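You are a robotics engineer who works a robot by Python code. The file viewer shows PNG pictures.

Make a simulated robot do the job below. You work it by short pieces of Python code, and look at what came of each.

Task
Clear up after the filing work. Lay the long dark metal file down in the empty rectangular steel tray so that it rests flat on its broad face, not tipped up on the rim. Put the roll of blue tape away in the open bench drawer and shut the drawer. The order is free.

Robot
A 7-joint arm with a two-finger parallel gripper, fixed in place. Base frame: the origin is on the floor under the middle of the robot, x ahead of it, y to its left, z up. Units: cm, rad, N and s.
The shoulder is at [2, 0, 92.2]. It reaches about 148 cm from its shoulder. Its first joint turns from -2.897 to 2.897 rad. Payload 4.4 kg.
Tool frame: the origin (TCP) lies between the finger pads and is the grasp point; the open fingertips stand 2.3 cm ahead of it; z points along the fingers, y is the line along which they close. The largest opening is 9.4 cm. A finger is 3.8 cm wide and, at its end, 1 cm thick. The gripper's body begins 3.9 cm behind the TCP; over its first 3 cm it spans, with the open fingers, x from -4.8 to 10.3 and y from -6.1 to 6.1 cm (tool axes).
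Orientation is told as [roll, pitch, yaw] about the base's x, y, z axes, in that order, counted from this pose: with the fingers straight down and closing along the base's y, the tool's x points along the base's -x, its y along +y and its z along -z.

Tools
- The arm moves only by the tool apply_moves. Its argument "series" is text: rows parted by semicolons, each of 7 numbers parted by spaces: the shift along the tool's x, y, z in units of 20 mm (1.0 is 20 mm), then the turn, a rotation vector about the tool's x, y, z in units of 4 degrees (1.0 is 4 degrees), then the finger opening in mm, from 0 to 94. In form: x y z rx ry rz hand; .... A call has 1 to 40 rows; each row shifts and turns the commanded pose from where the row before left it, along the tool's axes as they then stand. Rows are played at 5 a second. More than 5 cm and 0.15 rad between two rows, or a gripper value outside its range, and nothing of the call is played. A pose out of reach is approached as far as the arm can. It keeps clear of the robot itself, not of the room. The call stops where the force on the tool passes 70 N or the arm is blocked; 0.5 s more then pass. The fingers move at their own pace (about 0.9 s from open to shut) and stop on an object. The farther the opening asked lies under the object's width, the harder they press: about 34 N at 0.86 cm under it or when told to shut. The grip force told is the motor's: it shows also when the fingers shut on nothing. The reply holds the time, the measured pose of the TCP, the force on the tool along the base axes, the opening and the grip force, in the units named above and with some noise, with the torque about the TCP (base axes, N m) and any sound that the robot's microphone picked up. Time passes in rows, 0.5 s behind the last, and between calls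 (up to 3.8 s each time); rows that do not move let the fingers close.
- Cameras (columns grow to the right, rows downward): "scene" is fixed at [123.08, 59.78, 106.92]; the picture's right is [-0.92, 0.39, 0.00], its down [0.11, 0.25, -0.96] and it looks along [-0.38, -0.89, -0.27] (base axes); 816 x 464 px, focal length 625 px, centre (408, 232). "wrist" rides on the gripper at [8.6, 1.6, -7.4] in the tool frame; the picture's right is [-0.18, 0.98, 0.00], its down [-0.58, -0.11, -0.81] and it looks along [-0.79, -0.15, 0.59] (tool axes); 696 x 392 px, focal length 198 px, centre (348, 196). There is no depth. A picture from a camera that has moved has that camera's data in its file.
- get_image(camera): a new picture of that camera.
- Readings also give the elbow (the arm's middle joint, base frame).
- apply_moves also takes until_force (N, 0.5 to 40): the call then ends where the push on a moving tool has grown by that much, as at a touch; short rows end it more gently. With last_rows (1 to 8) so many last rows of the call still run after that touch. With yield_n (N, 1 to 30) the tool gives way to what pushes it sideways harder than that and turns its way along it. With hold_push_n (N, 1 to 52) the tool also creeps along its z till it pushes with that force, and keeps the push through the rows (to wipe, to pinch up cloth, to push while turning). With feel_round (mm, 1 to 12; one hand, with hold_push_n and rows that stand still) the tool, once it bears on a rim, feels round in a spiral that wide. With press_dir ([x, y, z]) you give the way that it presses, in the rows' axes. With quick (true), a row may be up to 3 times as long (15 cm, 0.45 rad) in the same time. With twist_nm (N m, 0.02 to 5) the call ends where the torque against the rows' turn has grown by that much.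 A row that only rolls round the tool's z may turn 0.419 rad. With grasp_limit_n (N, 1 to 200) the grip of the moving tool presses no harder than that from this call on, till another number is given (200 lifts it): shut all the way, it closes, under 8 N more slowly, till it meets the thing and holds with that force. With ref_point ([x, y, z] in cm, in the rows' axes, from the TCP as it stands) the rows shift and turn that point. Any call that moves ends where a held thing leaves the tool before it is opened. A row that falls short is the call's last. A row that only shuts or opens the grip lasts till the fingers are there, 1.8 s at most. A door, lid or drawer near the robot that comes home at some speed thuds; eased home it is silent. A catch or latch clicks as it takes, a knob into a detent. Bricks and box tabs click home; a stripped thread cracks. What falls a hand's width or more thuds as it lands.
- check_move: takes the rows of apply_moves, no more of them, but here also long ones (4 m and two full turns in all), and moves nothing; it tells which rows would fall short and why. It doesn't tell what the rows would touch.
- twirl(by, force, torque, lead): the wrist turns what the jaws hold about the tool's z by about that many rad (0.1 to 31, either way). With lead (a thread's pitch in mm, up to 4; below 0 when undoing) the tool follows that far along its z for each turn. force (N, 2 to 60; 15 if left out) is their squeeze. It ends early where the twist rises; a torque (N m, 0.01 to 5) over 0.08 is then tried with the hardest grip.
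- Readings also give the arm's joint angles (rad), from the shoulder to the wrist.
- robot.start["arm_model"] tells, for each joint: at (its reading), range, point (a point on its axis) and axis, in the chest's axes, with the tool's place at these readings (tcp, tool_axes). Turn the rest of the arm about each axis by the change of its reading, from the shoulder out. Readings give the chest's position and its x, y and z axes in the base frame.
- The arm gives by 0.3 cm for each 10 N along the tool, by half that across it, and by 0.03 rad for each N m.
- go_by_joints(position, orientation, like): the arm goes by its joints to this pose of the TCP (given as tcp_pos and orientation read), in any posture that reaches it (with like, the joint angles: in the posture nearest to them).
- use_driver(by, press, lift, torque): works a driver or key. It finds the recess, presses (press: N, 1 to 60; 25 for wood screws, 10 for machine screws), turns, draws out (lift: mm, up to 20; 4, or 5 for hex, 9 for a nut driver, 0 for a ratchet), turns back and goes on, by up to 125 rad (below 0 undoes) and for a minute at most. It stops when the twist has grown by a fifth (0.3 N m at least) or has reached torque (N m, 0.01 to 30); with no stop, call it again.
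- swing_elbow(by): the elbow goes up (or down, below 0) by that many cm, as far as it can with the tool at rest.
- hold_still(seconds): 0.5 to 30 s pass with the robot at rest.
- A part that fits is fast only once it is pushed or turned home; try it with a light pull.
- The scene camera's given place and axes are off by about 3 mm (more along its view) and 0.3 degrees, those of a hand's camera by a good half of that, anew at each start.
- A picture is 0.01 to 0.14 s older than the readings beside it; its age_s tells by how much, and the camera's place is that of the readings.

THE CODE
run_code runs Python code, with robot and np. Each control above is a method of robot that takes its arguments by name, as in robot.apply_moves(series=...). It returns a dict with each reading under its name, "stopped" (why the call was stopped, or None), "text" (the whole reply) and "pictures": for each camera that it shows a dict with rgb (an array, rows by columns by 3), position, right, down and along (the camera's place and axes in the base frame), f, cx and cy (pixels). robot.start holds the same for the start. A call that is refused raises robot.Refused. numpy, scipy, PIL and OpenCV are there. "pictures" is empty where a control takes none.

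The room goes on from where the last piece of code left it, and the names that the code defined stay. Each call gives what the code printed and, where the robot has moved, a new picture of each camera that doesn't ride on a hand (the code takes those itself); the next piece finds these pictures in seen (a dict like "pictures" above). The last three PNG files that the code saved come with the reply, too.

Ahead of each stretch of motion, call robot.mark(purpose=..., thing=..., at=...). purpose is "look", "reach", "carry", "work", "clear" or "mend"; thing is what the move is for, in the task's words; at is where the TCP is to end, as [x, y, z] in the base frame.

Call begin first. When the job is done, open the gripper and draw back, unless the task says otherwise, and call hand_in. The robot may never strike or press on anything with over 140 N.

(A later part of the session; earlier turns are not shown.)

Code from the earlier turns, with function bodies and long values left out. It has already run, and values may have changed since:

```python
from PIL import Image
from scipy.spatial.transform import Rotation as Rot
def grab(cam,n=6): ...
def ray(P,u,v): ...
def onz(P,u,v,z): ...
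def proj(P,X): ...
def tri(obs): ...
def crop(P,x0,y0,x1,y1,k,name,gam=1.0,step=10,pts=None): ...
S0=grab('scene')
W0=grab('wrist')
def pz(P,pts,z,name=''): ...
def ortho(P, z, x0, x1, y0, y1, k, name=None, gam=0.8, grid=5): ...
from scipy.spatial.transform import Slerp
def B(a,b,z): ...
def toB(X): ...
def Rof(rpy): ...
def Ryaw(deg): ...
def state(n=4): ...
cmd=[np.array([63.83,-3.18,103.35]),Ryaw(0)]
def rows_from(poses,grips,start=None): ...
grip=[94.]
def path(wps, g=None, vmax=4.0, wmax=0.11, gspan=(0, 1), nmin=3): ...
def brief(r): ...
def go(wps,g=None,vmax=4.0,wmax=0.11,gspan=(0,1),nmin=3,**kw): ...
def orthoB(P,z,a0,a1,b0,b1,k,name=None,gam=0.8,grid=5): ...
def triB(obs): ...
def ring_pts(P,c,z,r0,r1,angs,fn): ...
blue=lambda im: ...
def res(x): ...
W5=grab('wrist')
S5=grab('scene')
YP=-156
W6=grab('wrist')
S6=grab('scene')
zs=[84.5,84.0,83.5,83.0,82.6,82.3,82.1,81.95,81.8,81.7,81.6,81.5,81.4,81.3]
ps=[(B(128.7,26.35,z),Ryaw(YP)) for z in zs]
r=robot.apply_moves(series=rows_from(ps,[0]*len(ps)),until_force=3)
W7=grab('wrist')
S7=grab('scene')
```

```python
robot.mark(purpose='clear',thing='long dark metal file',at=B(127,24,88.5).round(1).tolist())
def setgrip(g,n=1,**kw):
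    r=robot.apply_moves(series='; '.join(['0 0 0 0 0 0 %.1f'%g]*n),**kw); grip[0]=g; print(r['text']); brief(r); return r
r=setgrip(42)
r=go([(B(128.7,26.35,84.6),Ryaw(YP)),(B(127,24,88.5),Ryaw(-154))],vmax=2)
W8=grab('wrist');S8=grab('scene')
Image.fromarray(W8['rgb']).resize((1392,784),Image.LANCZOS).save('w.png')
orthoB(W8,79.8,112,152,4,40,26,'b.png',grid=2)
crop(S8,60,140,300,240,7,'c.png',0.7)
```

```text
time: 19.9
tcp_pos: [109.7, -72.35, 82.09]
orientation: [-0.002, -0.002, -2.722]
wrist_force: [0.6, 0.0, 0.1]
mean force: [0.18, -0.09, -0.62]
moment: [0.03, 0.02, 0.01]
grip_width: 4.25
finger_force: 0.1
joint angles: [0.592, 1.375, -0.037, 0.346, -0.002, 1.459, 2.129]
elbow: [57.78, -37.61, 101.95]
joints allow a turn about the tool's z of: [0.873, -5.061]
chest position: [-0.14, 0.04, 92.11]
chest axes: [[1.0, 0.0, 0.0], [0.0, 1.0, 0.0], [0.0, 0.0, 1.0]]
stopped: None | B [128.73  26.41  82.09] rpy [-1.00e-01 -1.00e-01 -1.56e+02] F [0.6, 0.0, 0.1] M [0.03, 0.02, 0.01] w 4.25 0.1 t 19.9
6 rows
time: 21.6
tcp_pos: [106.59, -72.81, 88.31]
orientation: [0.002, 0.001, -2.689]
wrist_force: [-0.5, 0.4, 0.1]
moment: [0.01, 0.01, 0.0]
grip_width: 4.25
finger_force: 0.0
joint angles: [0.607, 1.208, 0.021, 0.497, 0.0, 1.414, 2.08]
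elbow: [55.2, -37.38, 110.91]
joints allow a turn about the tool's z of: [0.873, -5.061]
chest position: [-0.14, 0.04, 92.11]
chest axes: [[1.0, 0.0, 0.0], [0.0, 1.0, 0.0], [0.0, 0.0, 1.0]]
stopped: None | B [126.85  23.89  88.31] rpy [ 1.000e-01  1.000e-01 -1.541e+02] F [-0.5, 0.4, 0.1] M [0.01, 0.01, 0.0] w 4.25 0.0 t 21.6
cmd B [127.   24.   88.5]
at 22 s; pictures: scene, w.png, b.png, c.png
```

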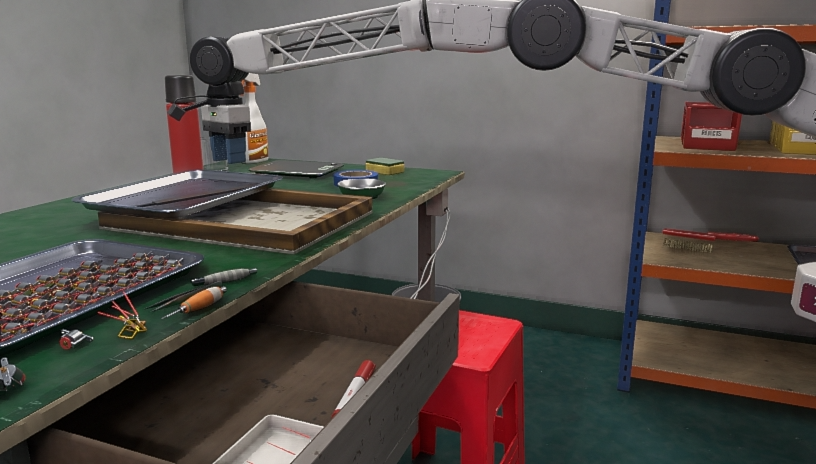

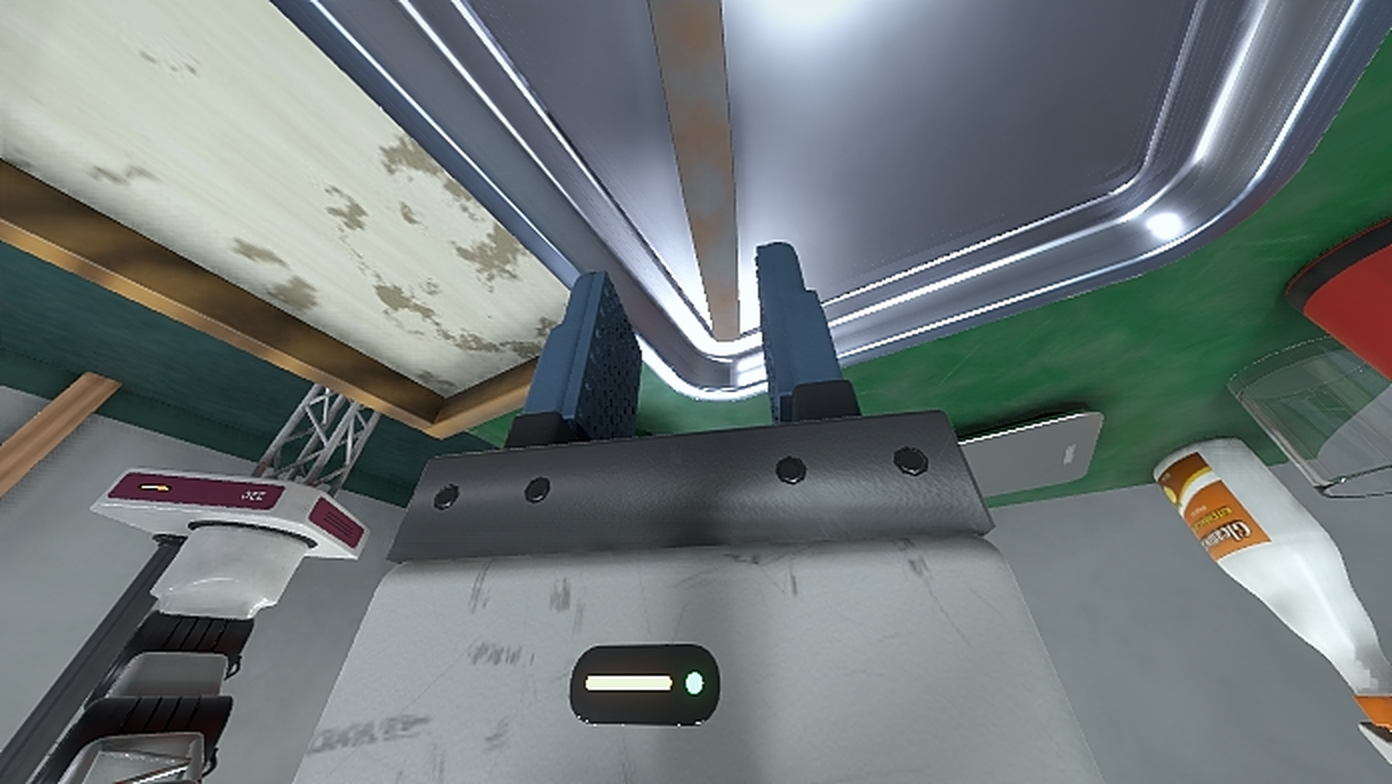

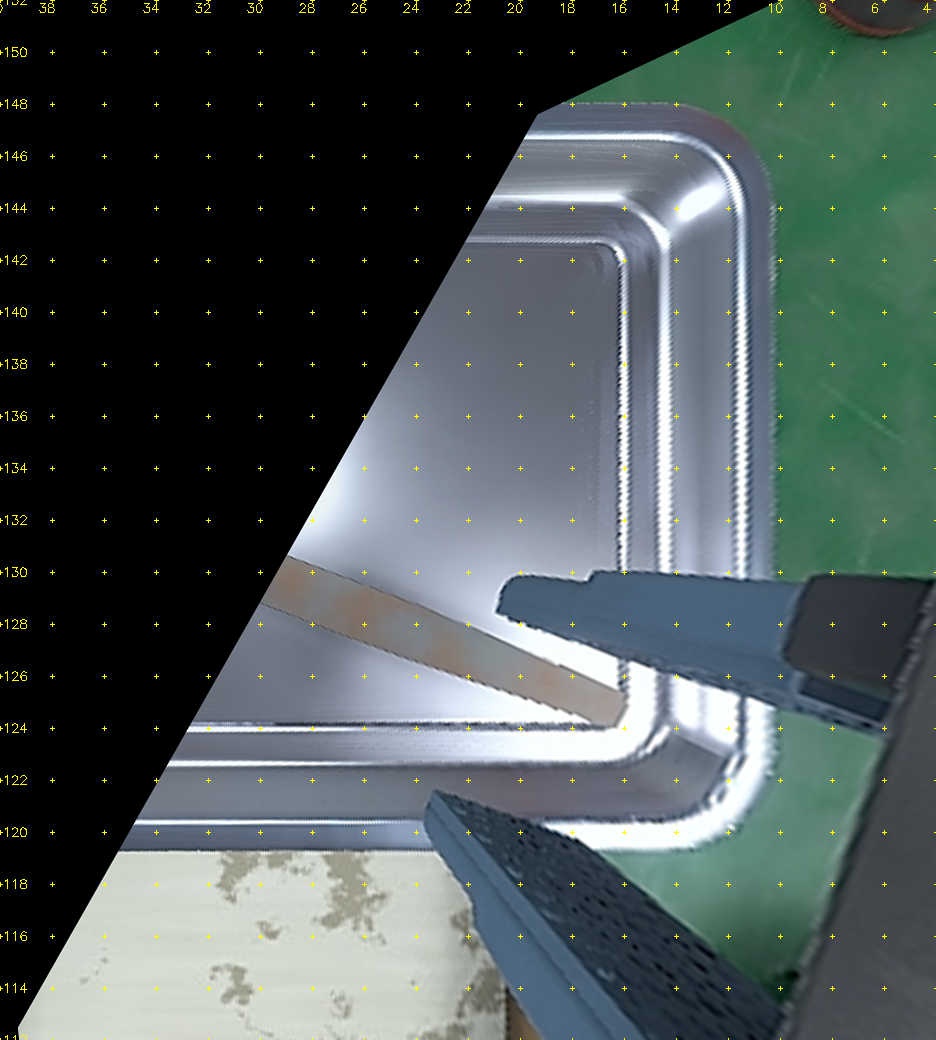

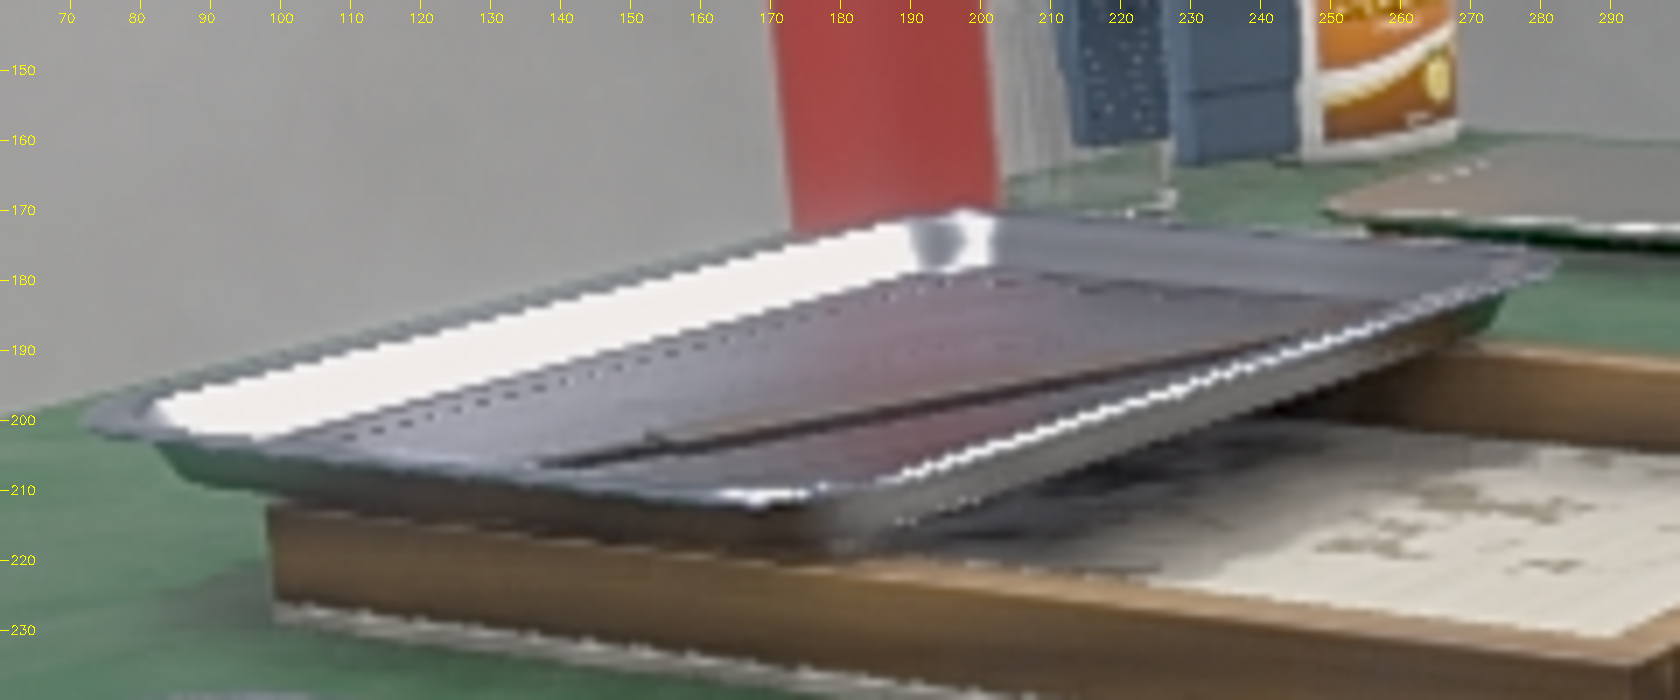

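```python
robot.mark(purpose='reach',thing='roll of blue tape',at=B(110.4,-9.9,78.9).round(1).tolist())
r=go([(B(113.2,-4.5,87.5),Ryaw(-138)),(B(110.4,-9.9,84),Ryaw(-135))],g=50)
W9=grab('wrist');S9=grab('scene')
Image.fromarray(W9['rgb']).resize((1392,784),Image.LANCZOS).save('w.png')
orthoB(W9,78.3,100,126,-24,4,36,'b.png',grid=1)
crop(S9,290,120,450,210,10,'c.png',0.7)
```

```text
12 rows
time: 24.5
tcp_pos: [71.06, -85.09, 83.81]
orientation: [0.003, 0.004, -2.356]
wrist_force: [0.1, 0.2, -1.3]
moment: [0.01, -0.01, -0.02]
grip_width: 5.06
finger_force: 0.1
joint angles: [0.89, 0.728, 0.311, 1.093, 0.005, 1.009, 1.463]
elbow: [35.89, -42.06, 130.5]
joints allow a turn about the tool's z of: [1.396, -4.363]
chest position: [-0.14, 0.04, 92.11]
chest axes: [[1.0, -0.0002, 0.0], [0.0002, 1.0, 0.0], [0.0, 0.0, 1.0]]
stopped: None | B [110.41  -9.92  83.81] rpy [   0.2    0.2 -135. ] F [0.1, 0.2, -1.3] M [0.01, -0.01, -0.02] w 5.06 0.1 t 24.5
cmd B [110.4  -9.9  84. ]
at 24 s; pictures: scene, w.png, b.png, c.png
```

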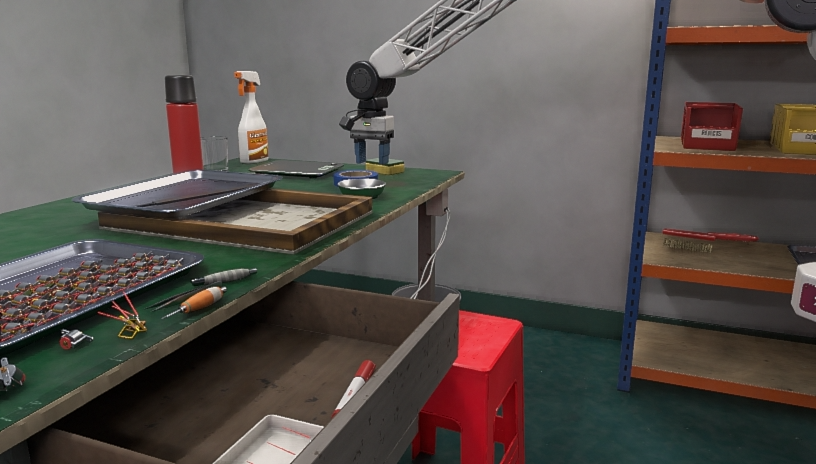

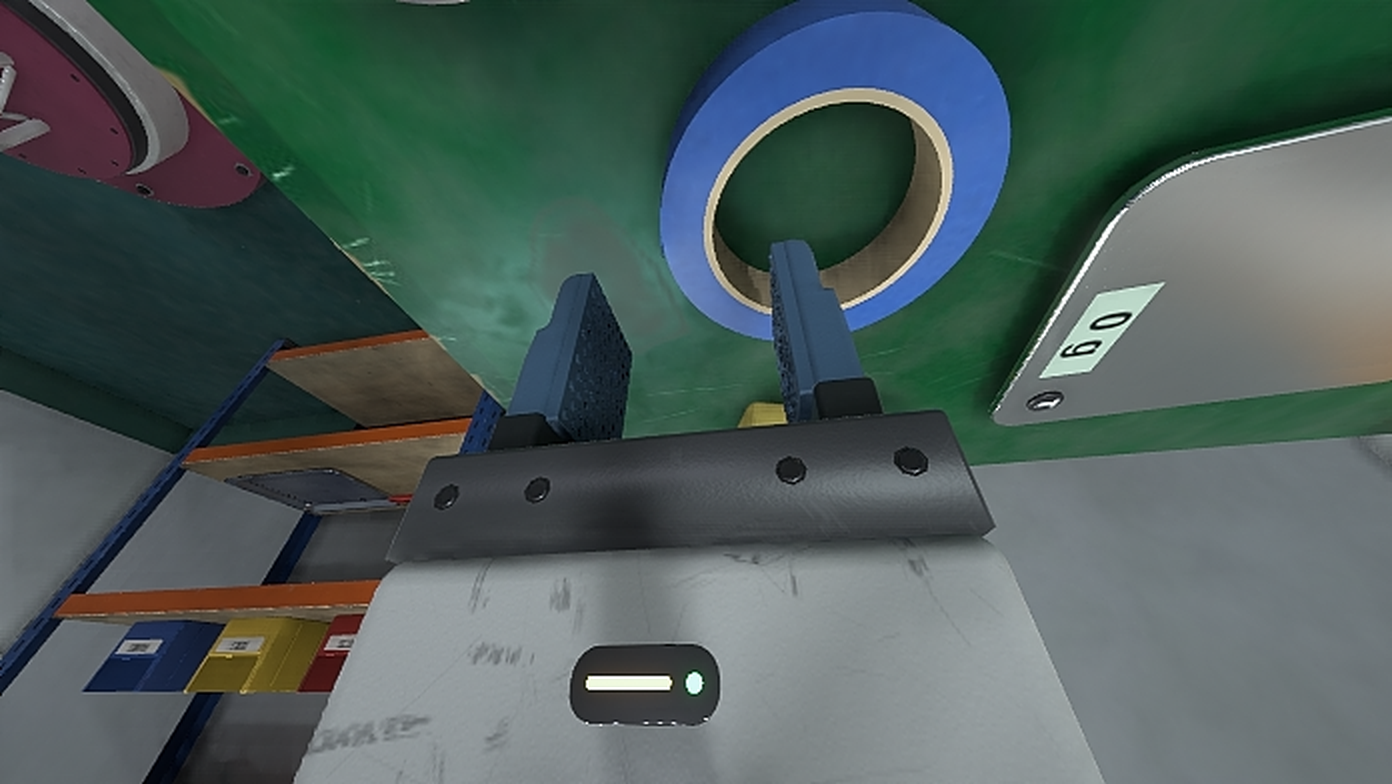

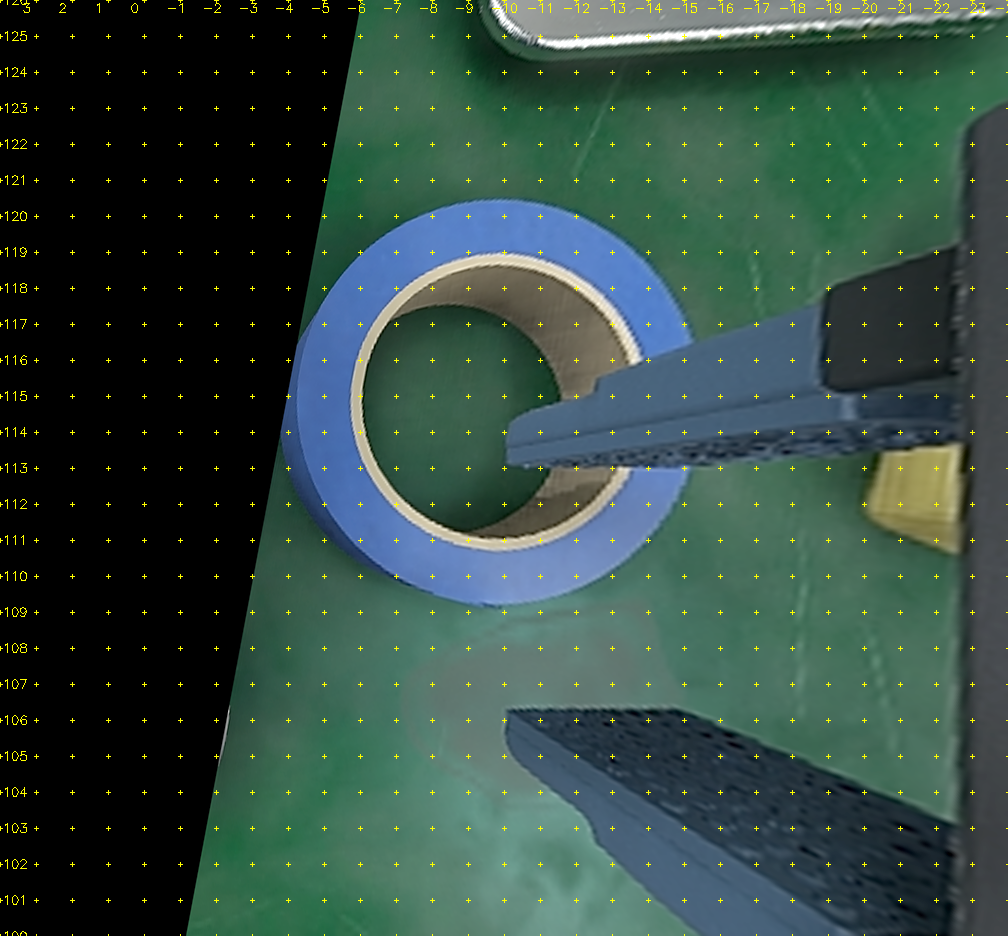

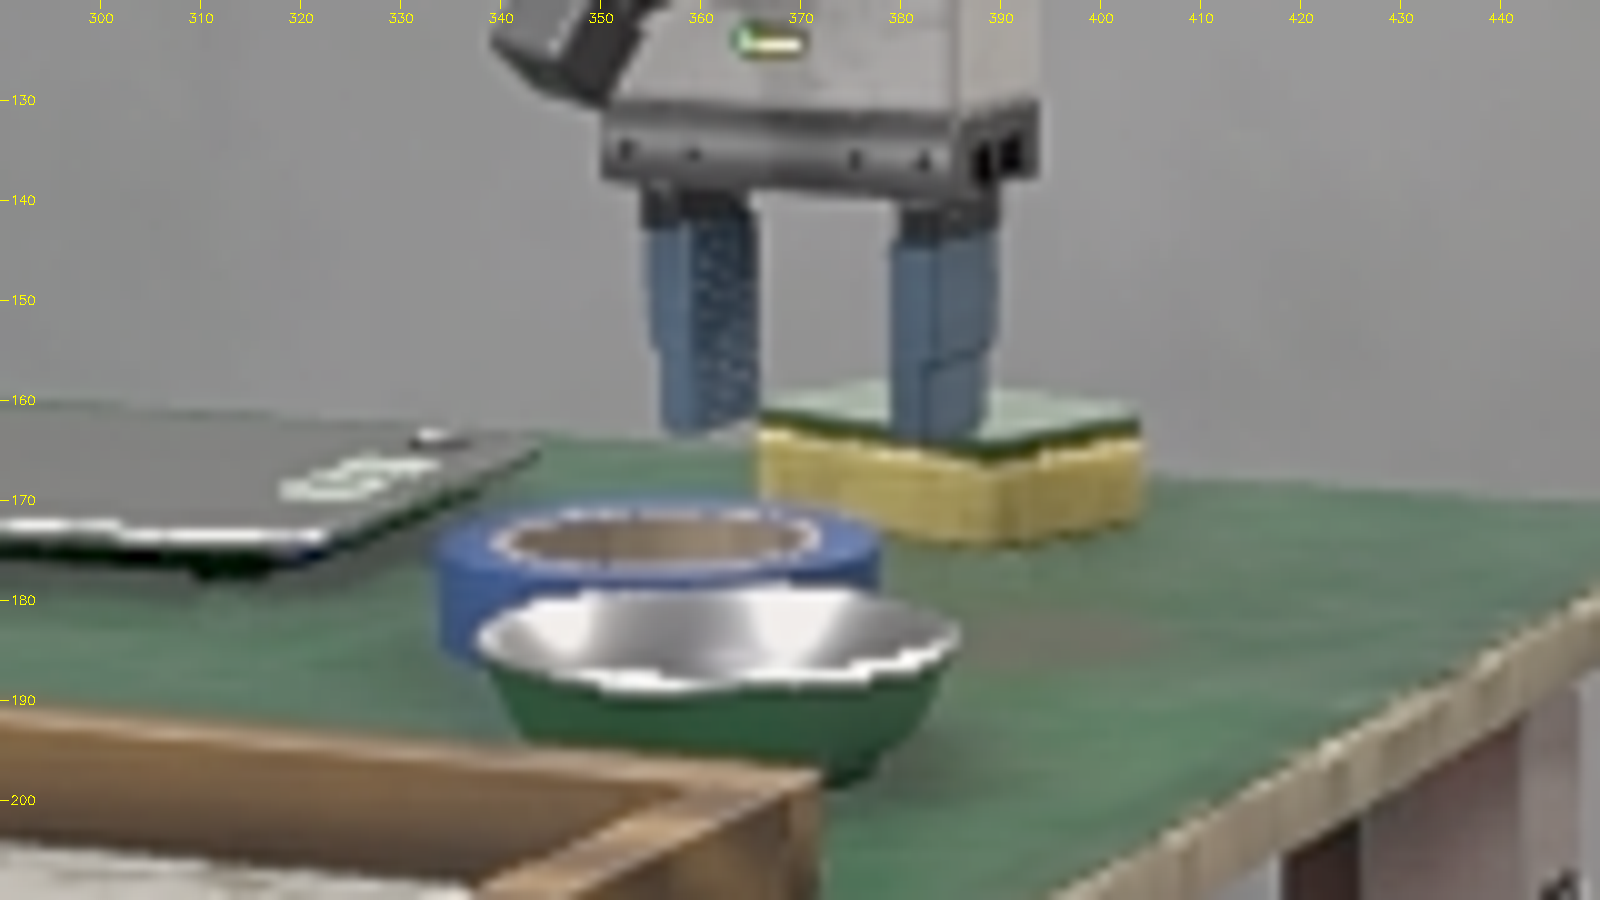

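```python
r=go([(B(110.5,-9.9,79.0),Ryaw(-135))],g=50,vmax=2)
r=setgrip(0)
W10=grab('wrist');S10=grab('scene')
Image.fromarray(W10['rgb']).resize((1392,784),Image.LANCZOS).save('w.png')
# drawer floor and contents from the first pictures
print('spot1',triB([(S0,311.5,400),(W0,349.5,177.3)]))
print('spot2',triB([(S0,265,381.5),(W0,333,188)]))
print('marker cap end',triB([(S0,360,378),(W0,345,168)]))
orthoB(S0,65,65,110,42,95,20,'a.png');orthoB(W0,65,65,110,42,95,20,'b.png');
```

```text
5 rows
time: 25.9
tcp_pos: [71.12, -85.4, 78.84]
orientation: [0.003, 0.004, -2.356]
wrist_force: [0.1, -0.3, 0.9]
moment: [-0.03, 0.01, -0.02]
grip_width: 5.06
finger_force: 0.1
joint angles: [0.89, 0.763, 0.328, 1.084, 0.005, 0.965, 1.464]
elbow: [37.17, -43.1, 127.99]
joints allow a turn about the tool's z of: [1.396, -4.363]
chest position: [-0.14, 0.04, 92.11]
chest axes: [[1.0, 0.0, 0.0], [0.0, 1.0, 0.0], [0.0, 0.0, 1.0]]
stopped: None | B [110.68 -10.1   78.84] rpy [   0.2    0.2 -135. ] F [0.1, -0.3, 0.9] M [-0.03, 0.01, -0.02] w 5.06 0.1 t 25.9
cmd B [110.5  -9.9  79. ]
time: 27.1
tcp_pos: [71.12, -85.4, 78.85]
orientation: [0.003, 0.004, -2.356]
wrist_force: [0.3, 0.5, -0.3]
mean force: [0.07, 0.13, -0.07]
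moment: [0.04, 0.03, -0.01]
grip_width: 2.11
finger_force: 34.0
joint angles: [0.89, 0.763, 0.328, 1.084, 0.005, 0.965, 1.464]
elbow: [37.17, -43.1, 127.99]
joints allow a turn about the tool's z of: [1.396, -4.363]
chest position: [-0.14, 0.04, 92.11]
chest axes: [[1.0, 0.0, 0.0], [0.0, 1.0, 0.0], [0.0, 0.0, 1.0]]
stopped: None | B [110.68 -10.1   78.85] rpy [   0.2    0.2 -135. ] F [0.3, 0.5, -0.3] M [0.04, 0.03, -0.01] w 2.11 34.0 t 27.1
spot1 (array([82.7 , 67.71, 64.52]), [[0.6, 0.7], [-0.2, 0.3]])
spot2 (array([90.96, 65.99, 64.6 ]), [[0.3, 0.4], [-0.1, 0.1]])
marker cap end (array([78.2 , 62.88, 66.19]), [[0.1, 0.1], [-0.0, 0.0]])
at 27 s; pictures: scene, w.png, a.png, b.png
```

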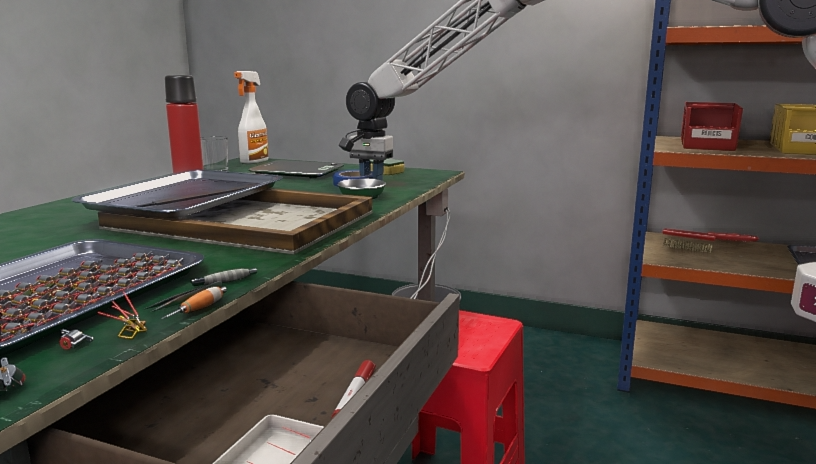

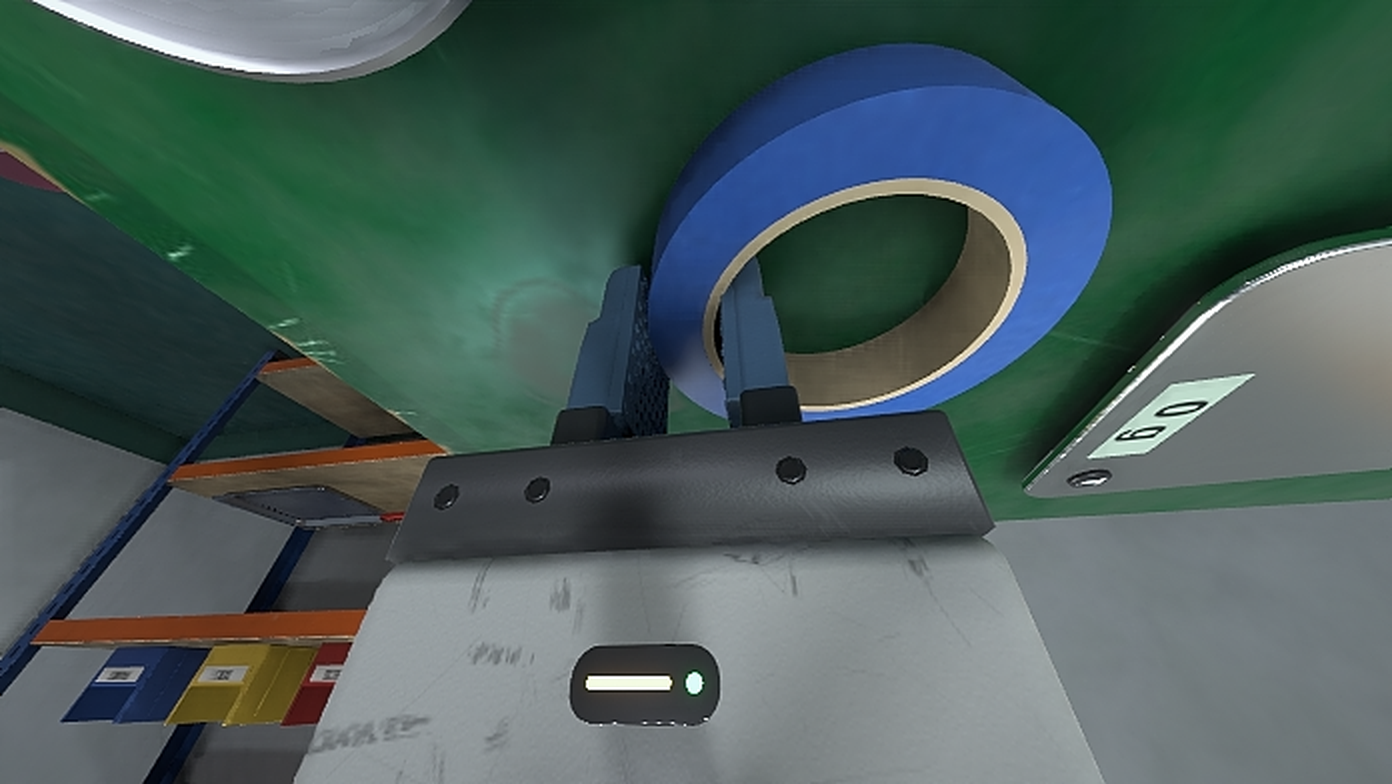

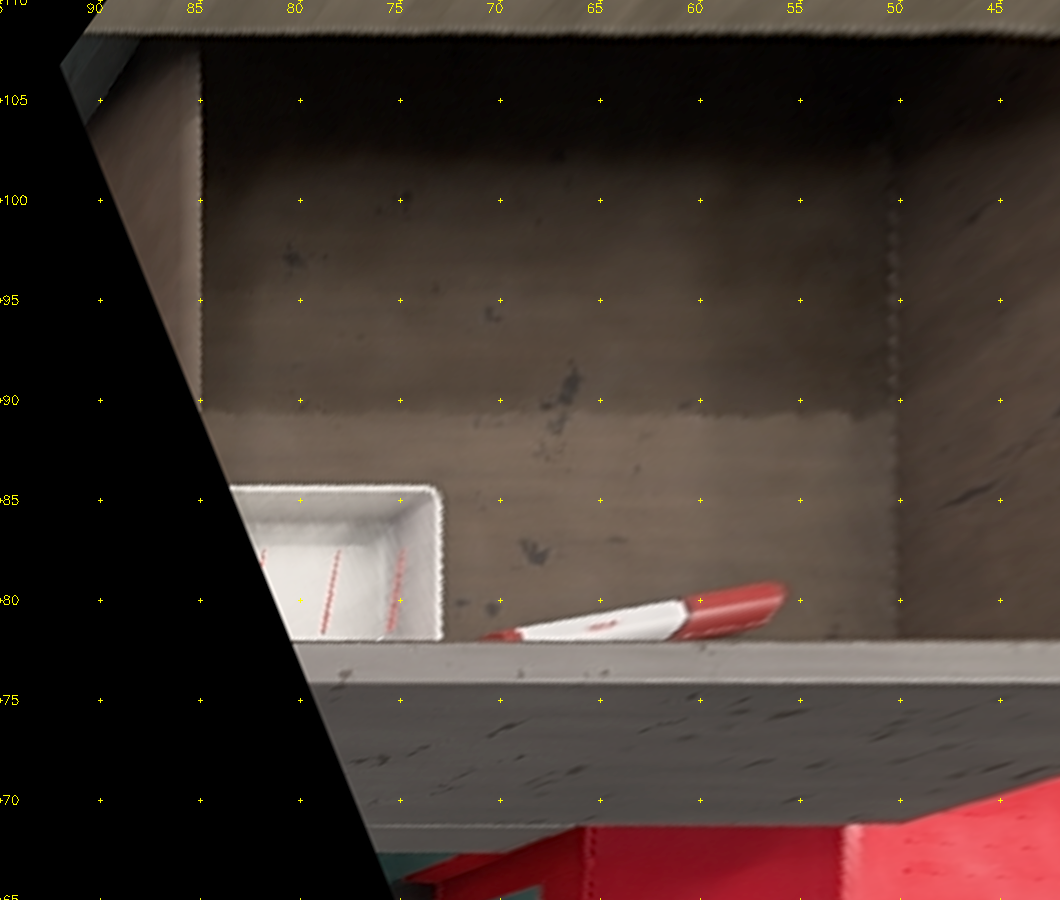

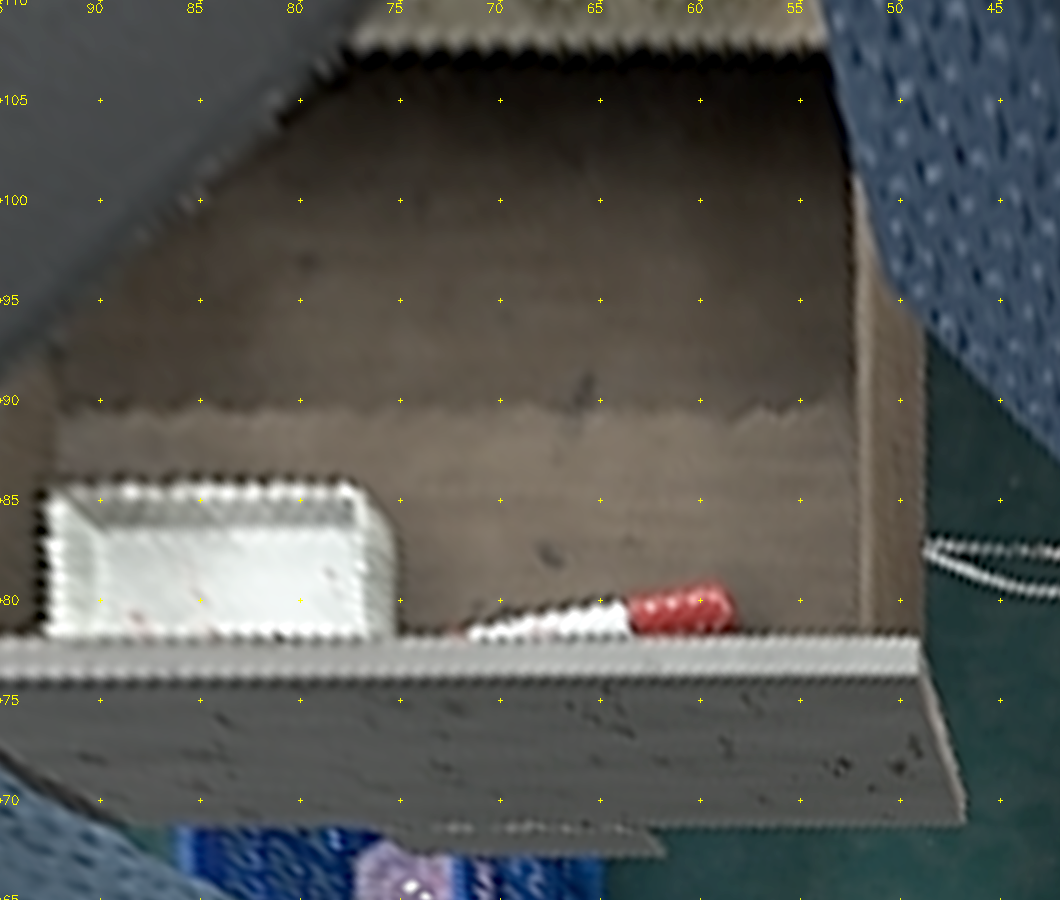

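```python
robot.mark(purpose='carry',thing='roll of blue tape',at=B(84,64.5,67.5).round(1).tolist())
r=go([(B(110.5,-9.9,83.5),Ryaw(-135)),(B(108,-3,87.5),Ryaw(-135)),(B(86,55,86.5),Ryaw(-135)),(B(82.5,64.5,81.5),Ryaw(-135))],vmax=3.6)
W11=grab('wrist');S11=grab('scene')
Image.fromarray(W11['rgb']).resize((1392,784),Image.LANCZOS).save('w.png')
orthoB(W11,76,65,110,30,75,20,'b.png');
```

```text
26 rows
time: 32.8
tcp_pos: [103.86, -12.56, 81.39]
orientation: [0.002, 0.004, -2.356]
wrist_force: [-0.5, 0.1, -0.3]
moment: [0.03, 0.06, 0.01]
grip_width: 2.11
finger_force: 33.9
joint angles: [0.124, 0.611, 0.398, 1.23, 0.002, 0.899, 2.232]
elbow: [52.27, -6.02, 133.83]
joints allow a turn about the tool's z of: [0.698, -5.236]
chest position: [-0.14, 0.04, 92.11]
chest axes: [[1.0, 0.0001, 0.0], [-0.0001, 1.0, 0.0], [0.0, 0.0, 1.0]]
stopped: None | B [82.32 64.56 81.39] rpy [ 1.00e-01  2.00e-01 -1.35e+02] F [-0.5, 0.1, -0.3] M [0.03, 0.06, 0.01] w 2.11 33.9 t 32.8
cmd B [82.5 64.5 81.5]
at 33 s; pictures: scene, w.png, b.png
```

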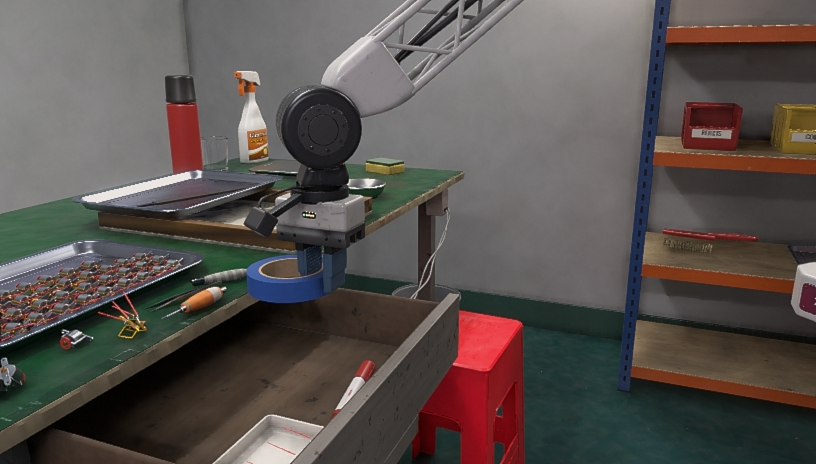

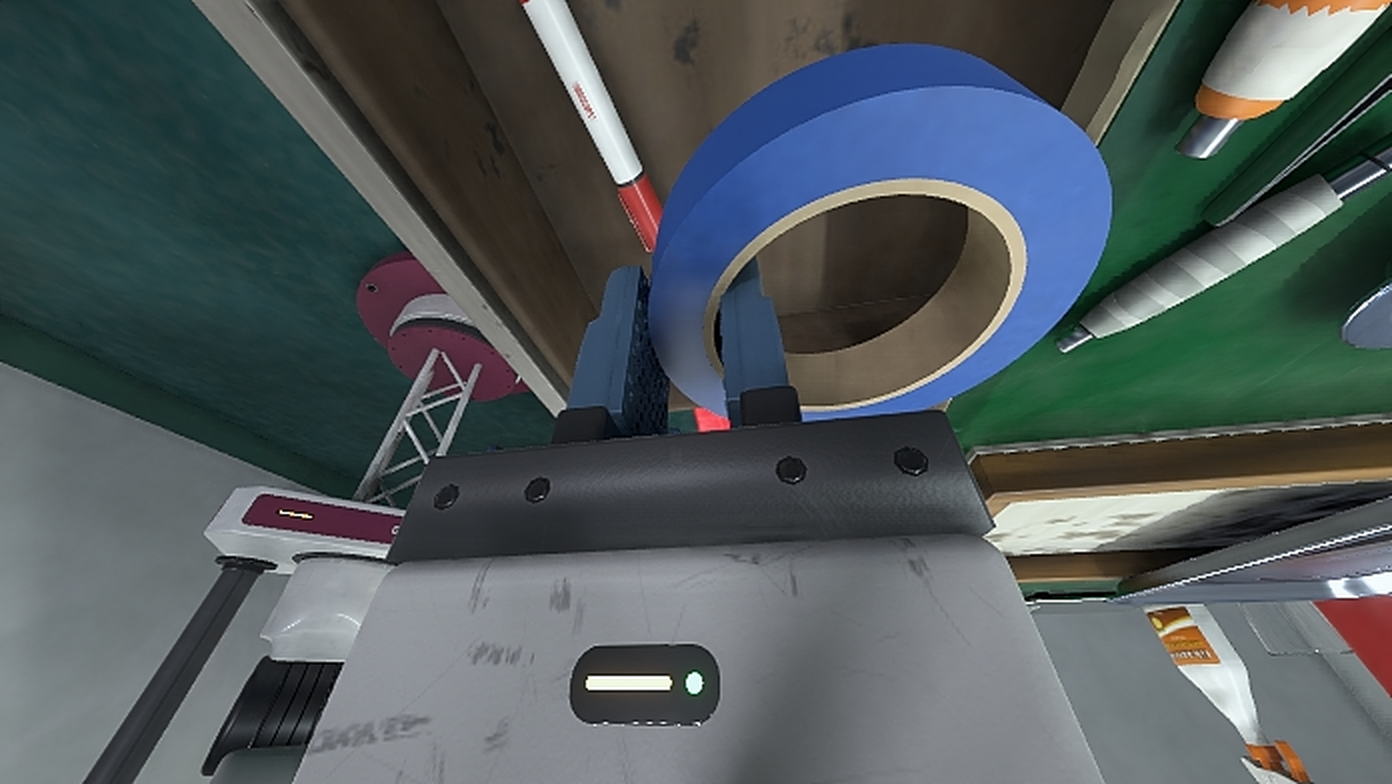

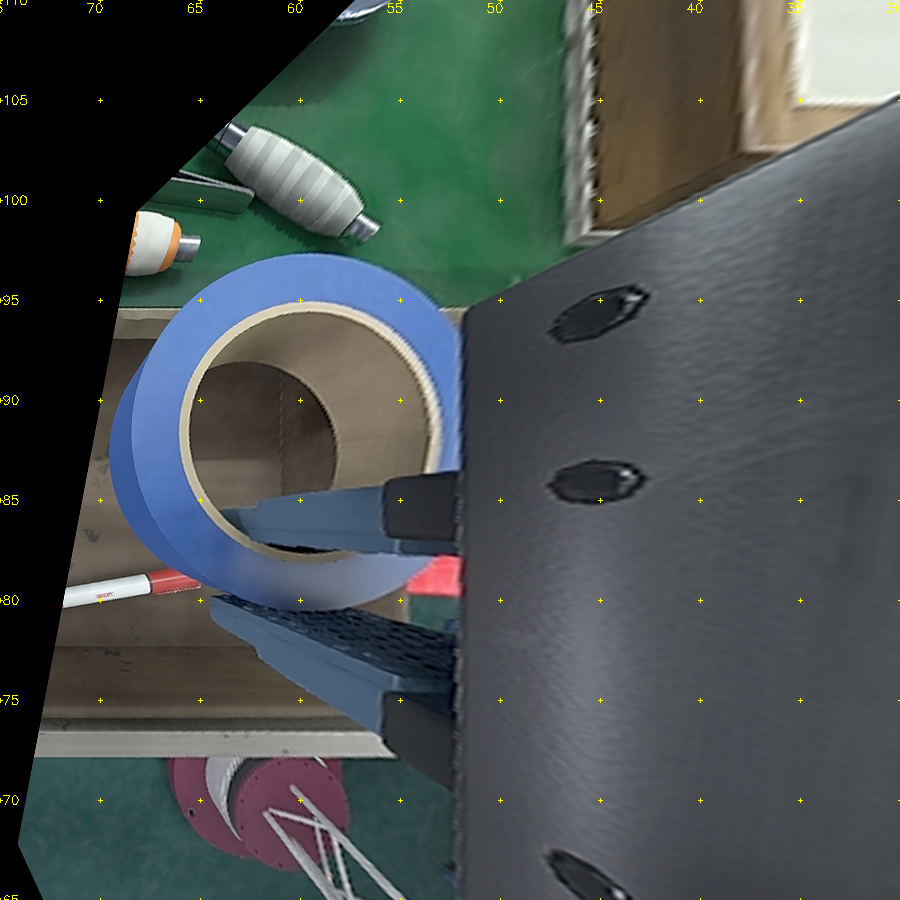

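```python
r=go([(B(82.6,64.5,73.5),Ryaw(-135)),(B(84,64.5,68.8),Ryaw(-135))],vmax=2.4)
if not r['stopped']:
    zs=[68.4,68.1,67.9,67.7,67.55,67.4,67.25,67.1,66.95,66.8,66.65]
    ps=[(B(84,64.5,z),Ryaw(-135)) for z in zs]
    r=robot.apply_moves(series=rows_from(ps,[0]*len(ps)),until_force=3)
    print(r['text']);brief(r)
    if r['stopped']: cmd[0]=np.array(r['tcp_pos'],float); cmd[1]=Rof(r['orientation'])
    else: cmd[0],cmd[1]=ps[-1]
W12=grab('wrist');S12=grab('scene')
Image.fromarray(W12['rgb']).resize((1392,784),Image.LANCZOS).save('w.png')
crop(S12,0,330,200,464,6,'c.png',0.45)
```

```text
8 rows
time: 34.8
tcp_pos: [104.98, -13.95, 68.66]
orientation: [0.002, 0.004, -2.356]
wrist_force: [-0.1, -0.1, -1.9]
moment: [0.06, 0.01, -0.05]
grip_width: 2.11
finger_force: 34.4
joint angles: [0.134, 0.733, 0.433, 1.175, 0.003, 0.798, 2.22]
elbow: [57.12, -7.56, 126.2]
joints allow a turn about the tool's z of: [0.698, -5.236]
chest position: [-0.14, 0.04, 92.11]
chest axes: [[1.0, 0.0, 0.0], [0.0, 1.0, 0.0], [0.0, 0.0, 1.0]]
stopped: None | B [84.1  64.37 68.66] rpy [ 1.00e-01  2.00e-01 -1.35e+02] F [-0.1, -0.1, -1.9] M [0.06, 0.01, -0.05] w 2.11 34.4 t 34.8
cmd B [84.  64.5 68.8]
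time: 36.3
tcp_pos: [104.95, -13.85, 67.79]
orientation: [0.002, 0.004, -2.356]
wrist_force: [-0.5, -0.5, -0.2]
moment: [0.02, 0.05, -0.01]
grip_width: 2.11
finger_force: 34.1
joint angles: [0.134, 0.742, 0.436, 1.171, 0.002, 0.791, 2.222]
elbow: [57.28, -7.6, 125.77]
joints allow a turn about the tool's z of: [0.698, -5.236]
chest position: [-0.14, 0.04, 92.11]
chest axes: [[1.0, 0.0, 0.0], [0.0, 1.0, 0.0], [0.0, 0.0, 1.0]]
stopped in row 5: the force on the tool changed by as much as was asked; the commanded pose now lies on the row's line, as far along as the tool got
stopped: stopped in row 5: the force on the tool changed by as much as was asked; the commanded pose now lies on the row's line, as far along as the tool got | B [84.   64.42 67.79] rpy [ 1.00e-01  2.00e-01 -1.35e+02] F [-0.5, -0.5, -0.2] M [0.02, 0.05, -0.01] w 2.11 34.1 t 36.3
at 36 s; pictures: scene, w.png, c.png
```

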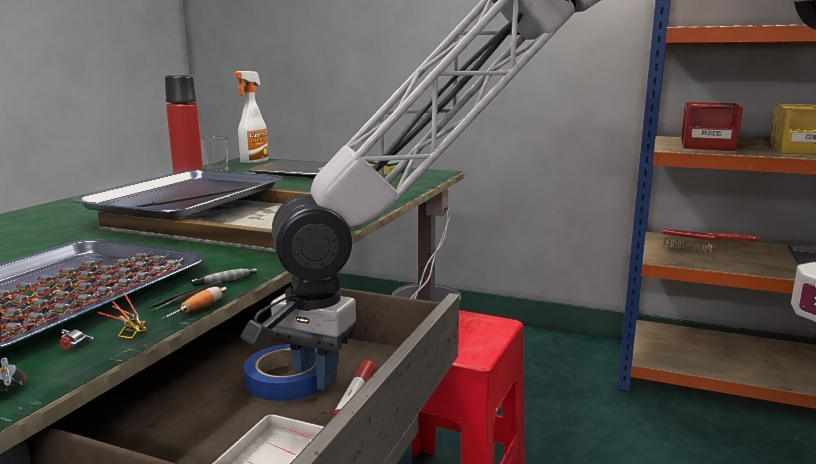

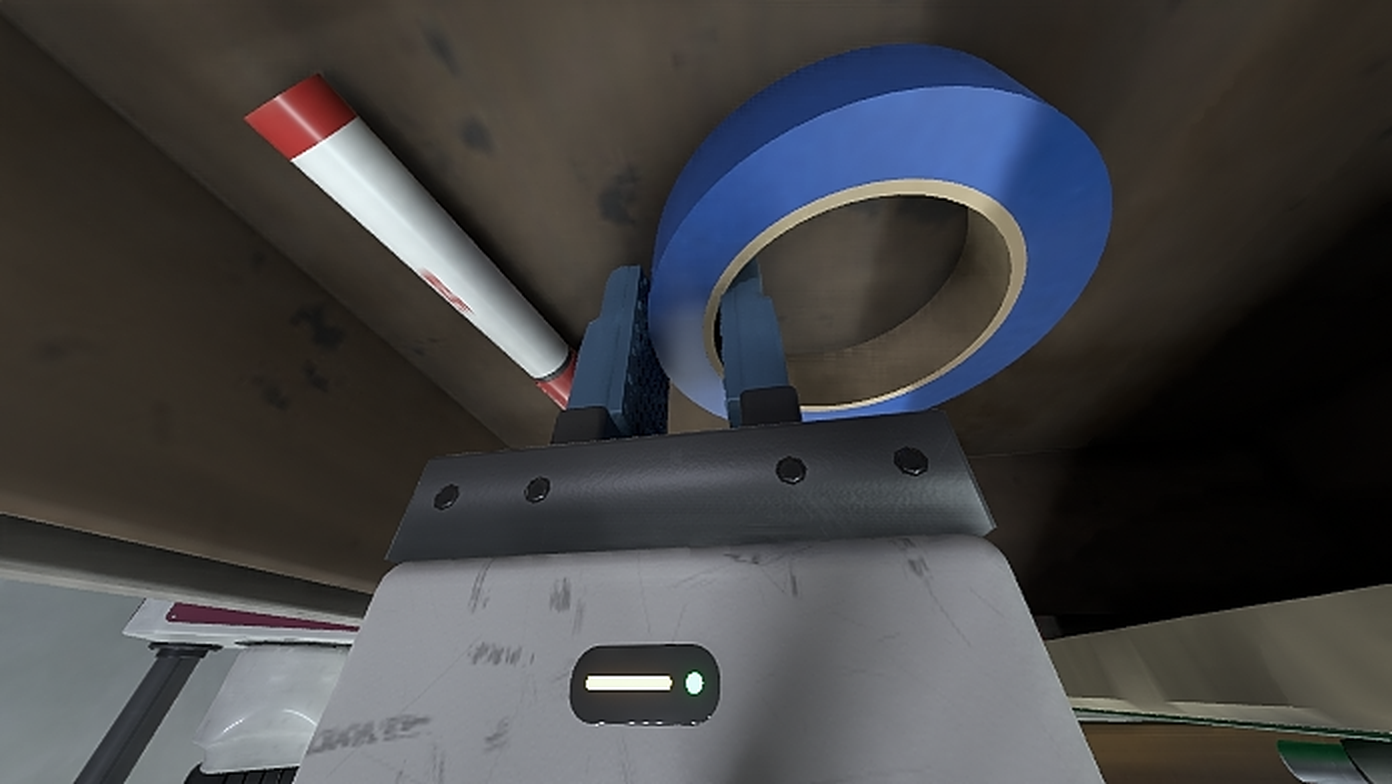

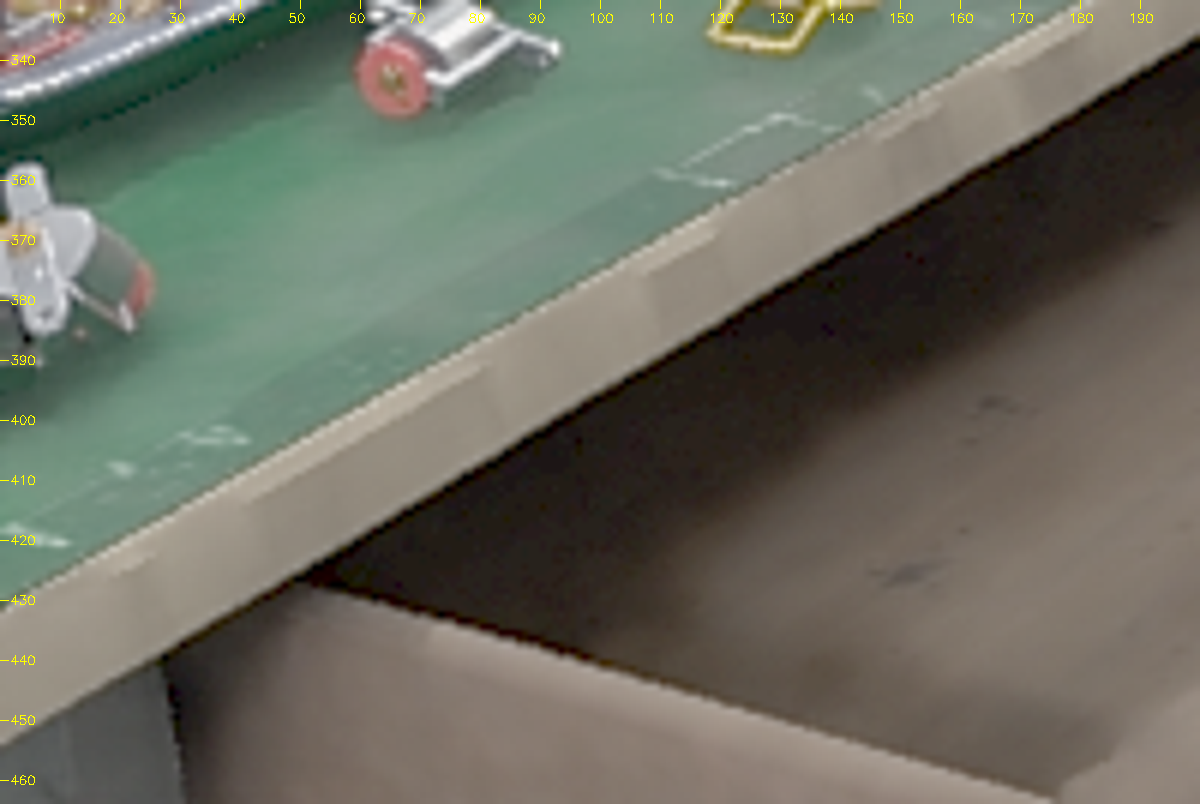

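```python
def onb(P,u,v,b):
    o,d=ray(P,u,v);o=toB(o);d=toB(d);return o+d*(b-o[1])/d[1]
print('runner',onb(S0,28,442,91).round(1),onb(S0,30.5,463,91).round(1),'wall top',toB(onz(S0,100,439,72.4)).round(1))
def Rt(th): return Rot.from_rotvec(-np.radians(th)*B(0,1,0)).as_matrix()@Ryaw(-135)
print(toB(Rt(55)[:,2]))
wps=[(B(83.8,64.5,73),Rt(0)),(B(79,65.8,80),Rt(15)),(B(68.5,68.3,79.5),Rt(40)),(B(64.5,69.3,74),Rt(52)),(B(65,69.3,70),Rt(55))]
ps,gs=path(wps,0,vmax=3)
print(robot.check_move(series=rows_from(ps+[(B(80,69.3,70),Rt(55)),(B(95,69.3,70),Rt(55))],gs+[0,0]))['text'])
robot.mark(purpose='clear',thing='roll of blue tape',at=B(83.8,64.5,73).round(1).tolist())
r=setgrip(42)
```

```text
runner [103.1  91.   68. ] [103.4  91.   65.4] wall top [90.7 92.5 72.4]
[ 0.81915204  0.         -0.57357644]
would fall short: row 11, 12, 13, 14, 15, 16, 17 (row 11: joint 3, 7 at its end (1 is at the shoulder); short by 2.5 cm and 0.087 rad; another posture of the arm reaches the last pose)
time: 37.1
tcp_pos: [104.95, -13.85, 67.79]
orientation: [0.002, 0.004, -2.356]
wrist_force: [-0.5, 0.0, 1.3]
mean force: [0.14, -0.01, -0.1]
moment: [-0.02, -0.02, -0.01]
grip_width: 4.2
finger_force: 0.2
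joint angles: [0.134, 0.742, 0.436, 1.171, 0.002, 0.791, 2.22]
elbow: [57.28, -7.6, 125.77]
joints allow a turn about the tool's z of: [0.698, -5.236]
chest position: [-0.14, 0.04, 92.11]
chest axes: [[1.0, 0.0, 0.0], [0.0, 1.0, 0.0], [0.0, 0.0, 1.0]]
stopped: None | B [84.   64.42 67.79] rpy [ 1.00e-01  2.00e-01 -1.35e+02] F [-0.5, 0.0, 1.3] M [-0.02, -0.02, -0.01] w 4.2 0.2 t 37.1
at 37 s; pictures: scene
```

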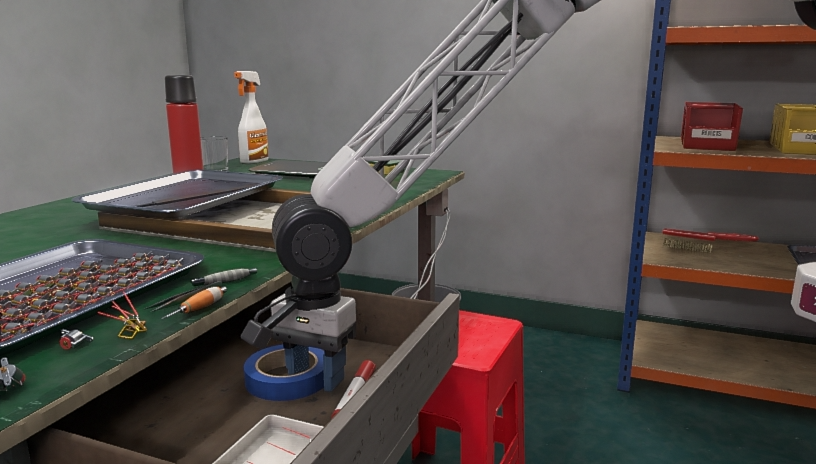

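```python
for b in (92,93,94,95): print('runner',onb(S0,28,442,b).round(1))
def Rp(th,yaw=-45): return Rot.from_rotvec(-np.radians(th)*B(0,1,0)).as_matrix()@Ryaw(yaw)
RP=Rp(65)
sl=Slerp([0,1],Rot.from_matrix([Ryaw(-135),RP]))
wps=[(B(83.8,64.5,73),Ryaw(-135)),(B(80.5,65.5,81),sl(0.12).as_matrix()),(B(69,68.8,81),sl(0.5).as_matrix()),(B(63.8,70.3,75),sl(0.8).as_matrix()),(B(64,70.3,68.3),RP)]
ps,gs=path(wps,0,vmax=3.2,wmax=0.12,gspan=(0.2,1))
c=robot.check_move(series=rows_from(ps+[(B(80,70.3,68.3),RP),(B(96,70.3,68.3),RP)],gs+[0,0]))['text'];print(c)
# clearance of hand box to the drawer front and bench top
hand=np.array([[x,y,z] for x in np.linspace(-4.8,12.5,10) for y in np.linspace(-6.1,6.1,6) for z in (-3.9,-7,-11)]+[[x,y,z] for x in (-1.9,1.9) for y in (-3.3,3.3) for z in (2.3,0,-2)])
def dbox(X,lo,hi): return np.linalg.norm(np.maximum(0,np.maximum(np.array(lo)-X,X-np.array(hi))),axis=1).min()
for (p,R),g in zip(ps,gs):
    X=toB(p+hand@R.T); print(toB(p).round(1),g,round(dbox(X,[69.7,47,63.5],[71.3,94,73.5]),1),round(dbox(X,[94.5,0,74],[150,120,79]),1))
```

```text
runner [101.6  92.   69. ]
runner [100.1  93.   70. ]
runner [98.6 94.  71. ]
runner [97. 95. 72.]
every row is in reach
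[84.  64.4 68.7] 42.0 6.6 4.4
[83.9 64.4 70.8] 42.0 6.6 4.5
[83.7 64.5 73.8] 42.0 7.3 4.7
[82.8 64.8 77.5] 42.0 8.2 6.2
[81.3 65.3 80.4] 0.0 7.9 9.3
[79.9 65.7 81. ] 0.0 7.0 10.8
[78.1 66.2 81. ] 0.0 5.7 12.3
[76.1 66.8 81. ] 0.0 4.6 14.2
[74.  67.4 81. ] 0.0 4.1 16.2
[71.9 68.  81. ] 0.0 4.0 18.2
[70.1 68.5 81. ] 0.0 4.3 20.1
[68.6 68.9 81. ] 0.0 4.9 21.6
[67.2 69.3 80.4] 0.0 4.7 23.0
[65.8 69.7 79.2] 0.0 3.9 24.5
[64.6 70.1 77.6] 0.0 3.6 25.8
[63.9 70.3 75.9] 0.0 3.6 26.7
[63.8 70.3 74.3] 0.0 2.7 27.0
[63.8 70.3 72.4] 0.0 2.5 27.3
[63.9 70.3 70.2] 0.0 2.7 27.6
[64.  70.3 68.8] 0.0 2.8 27.9
[64.  70.3 68.3] 0.0 2.8 28.1
at 37 s; pictures: scene
```

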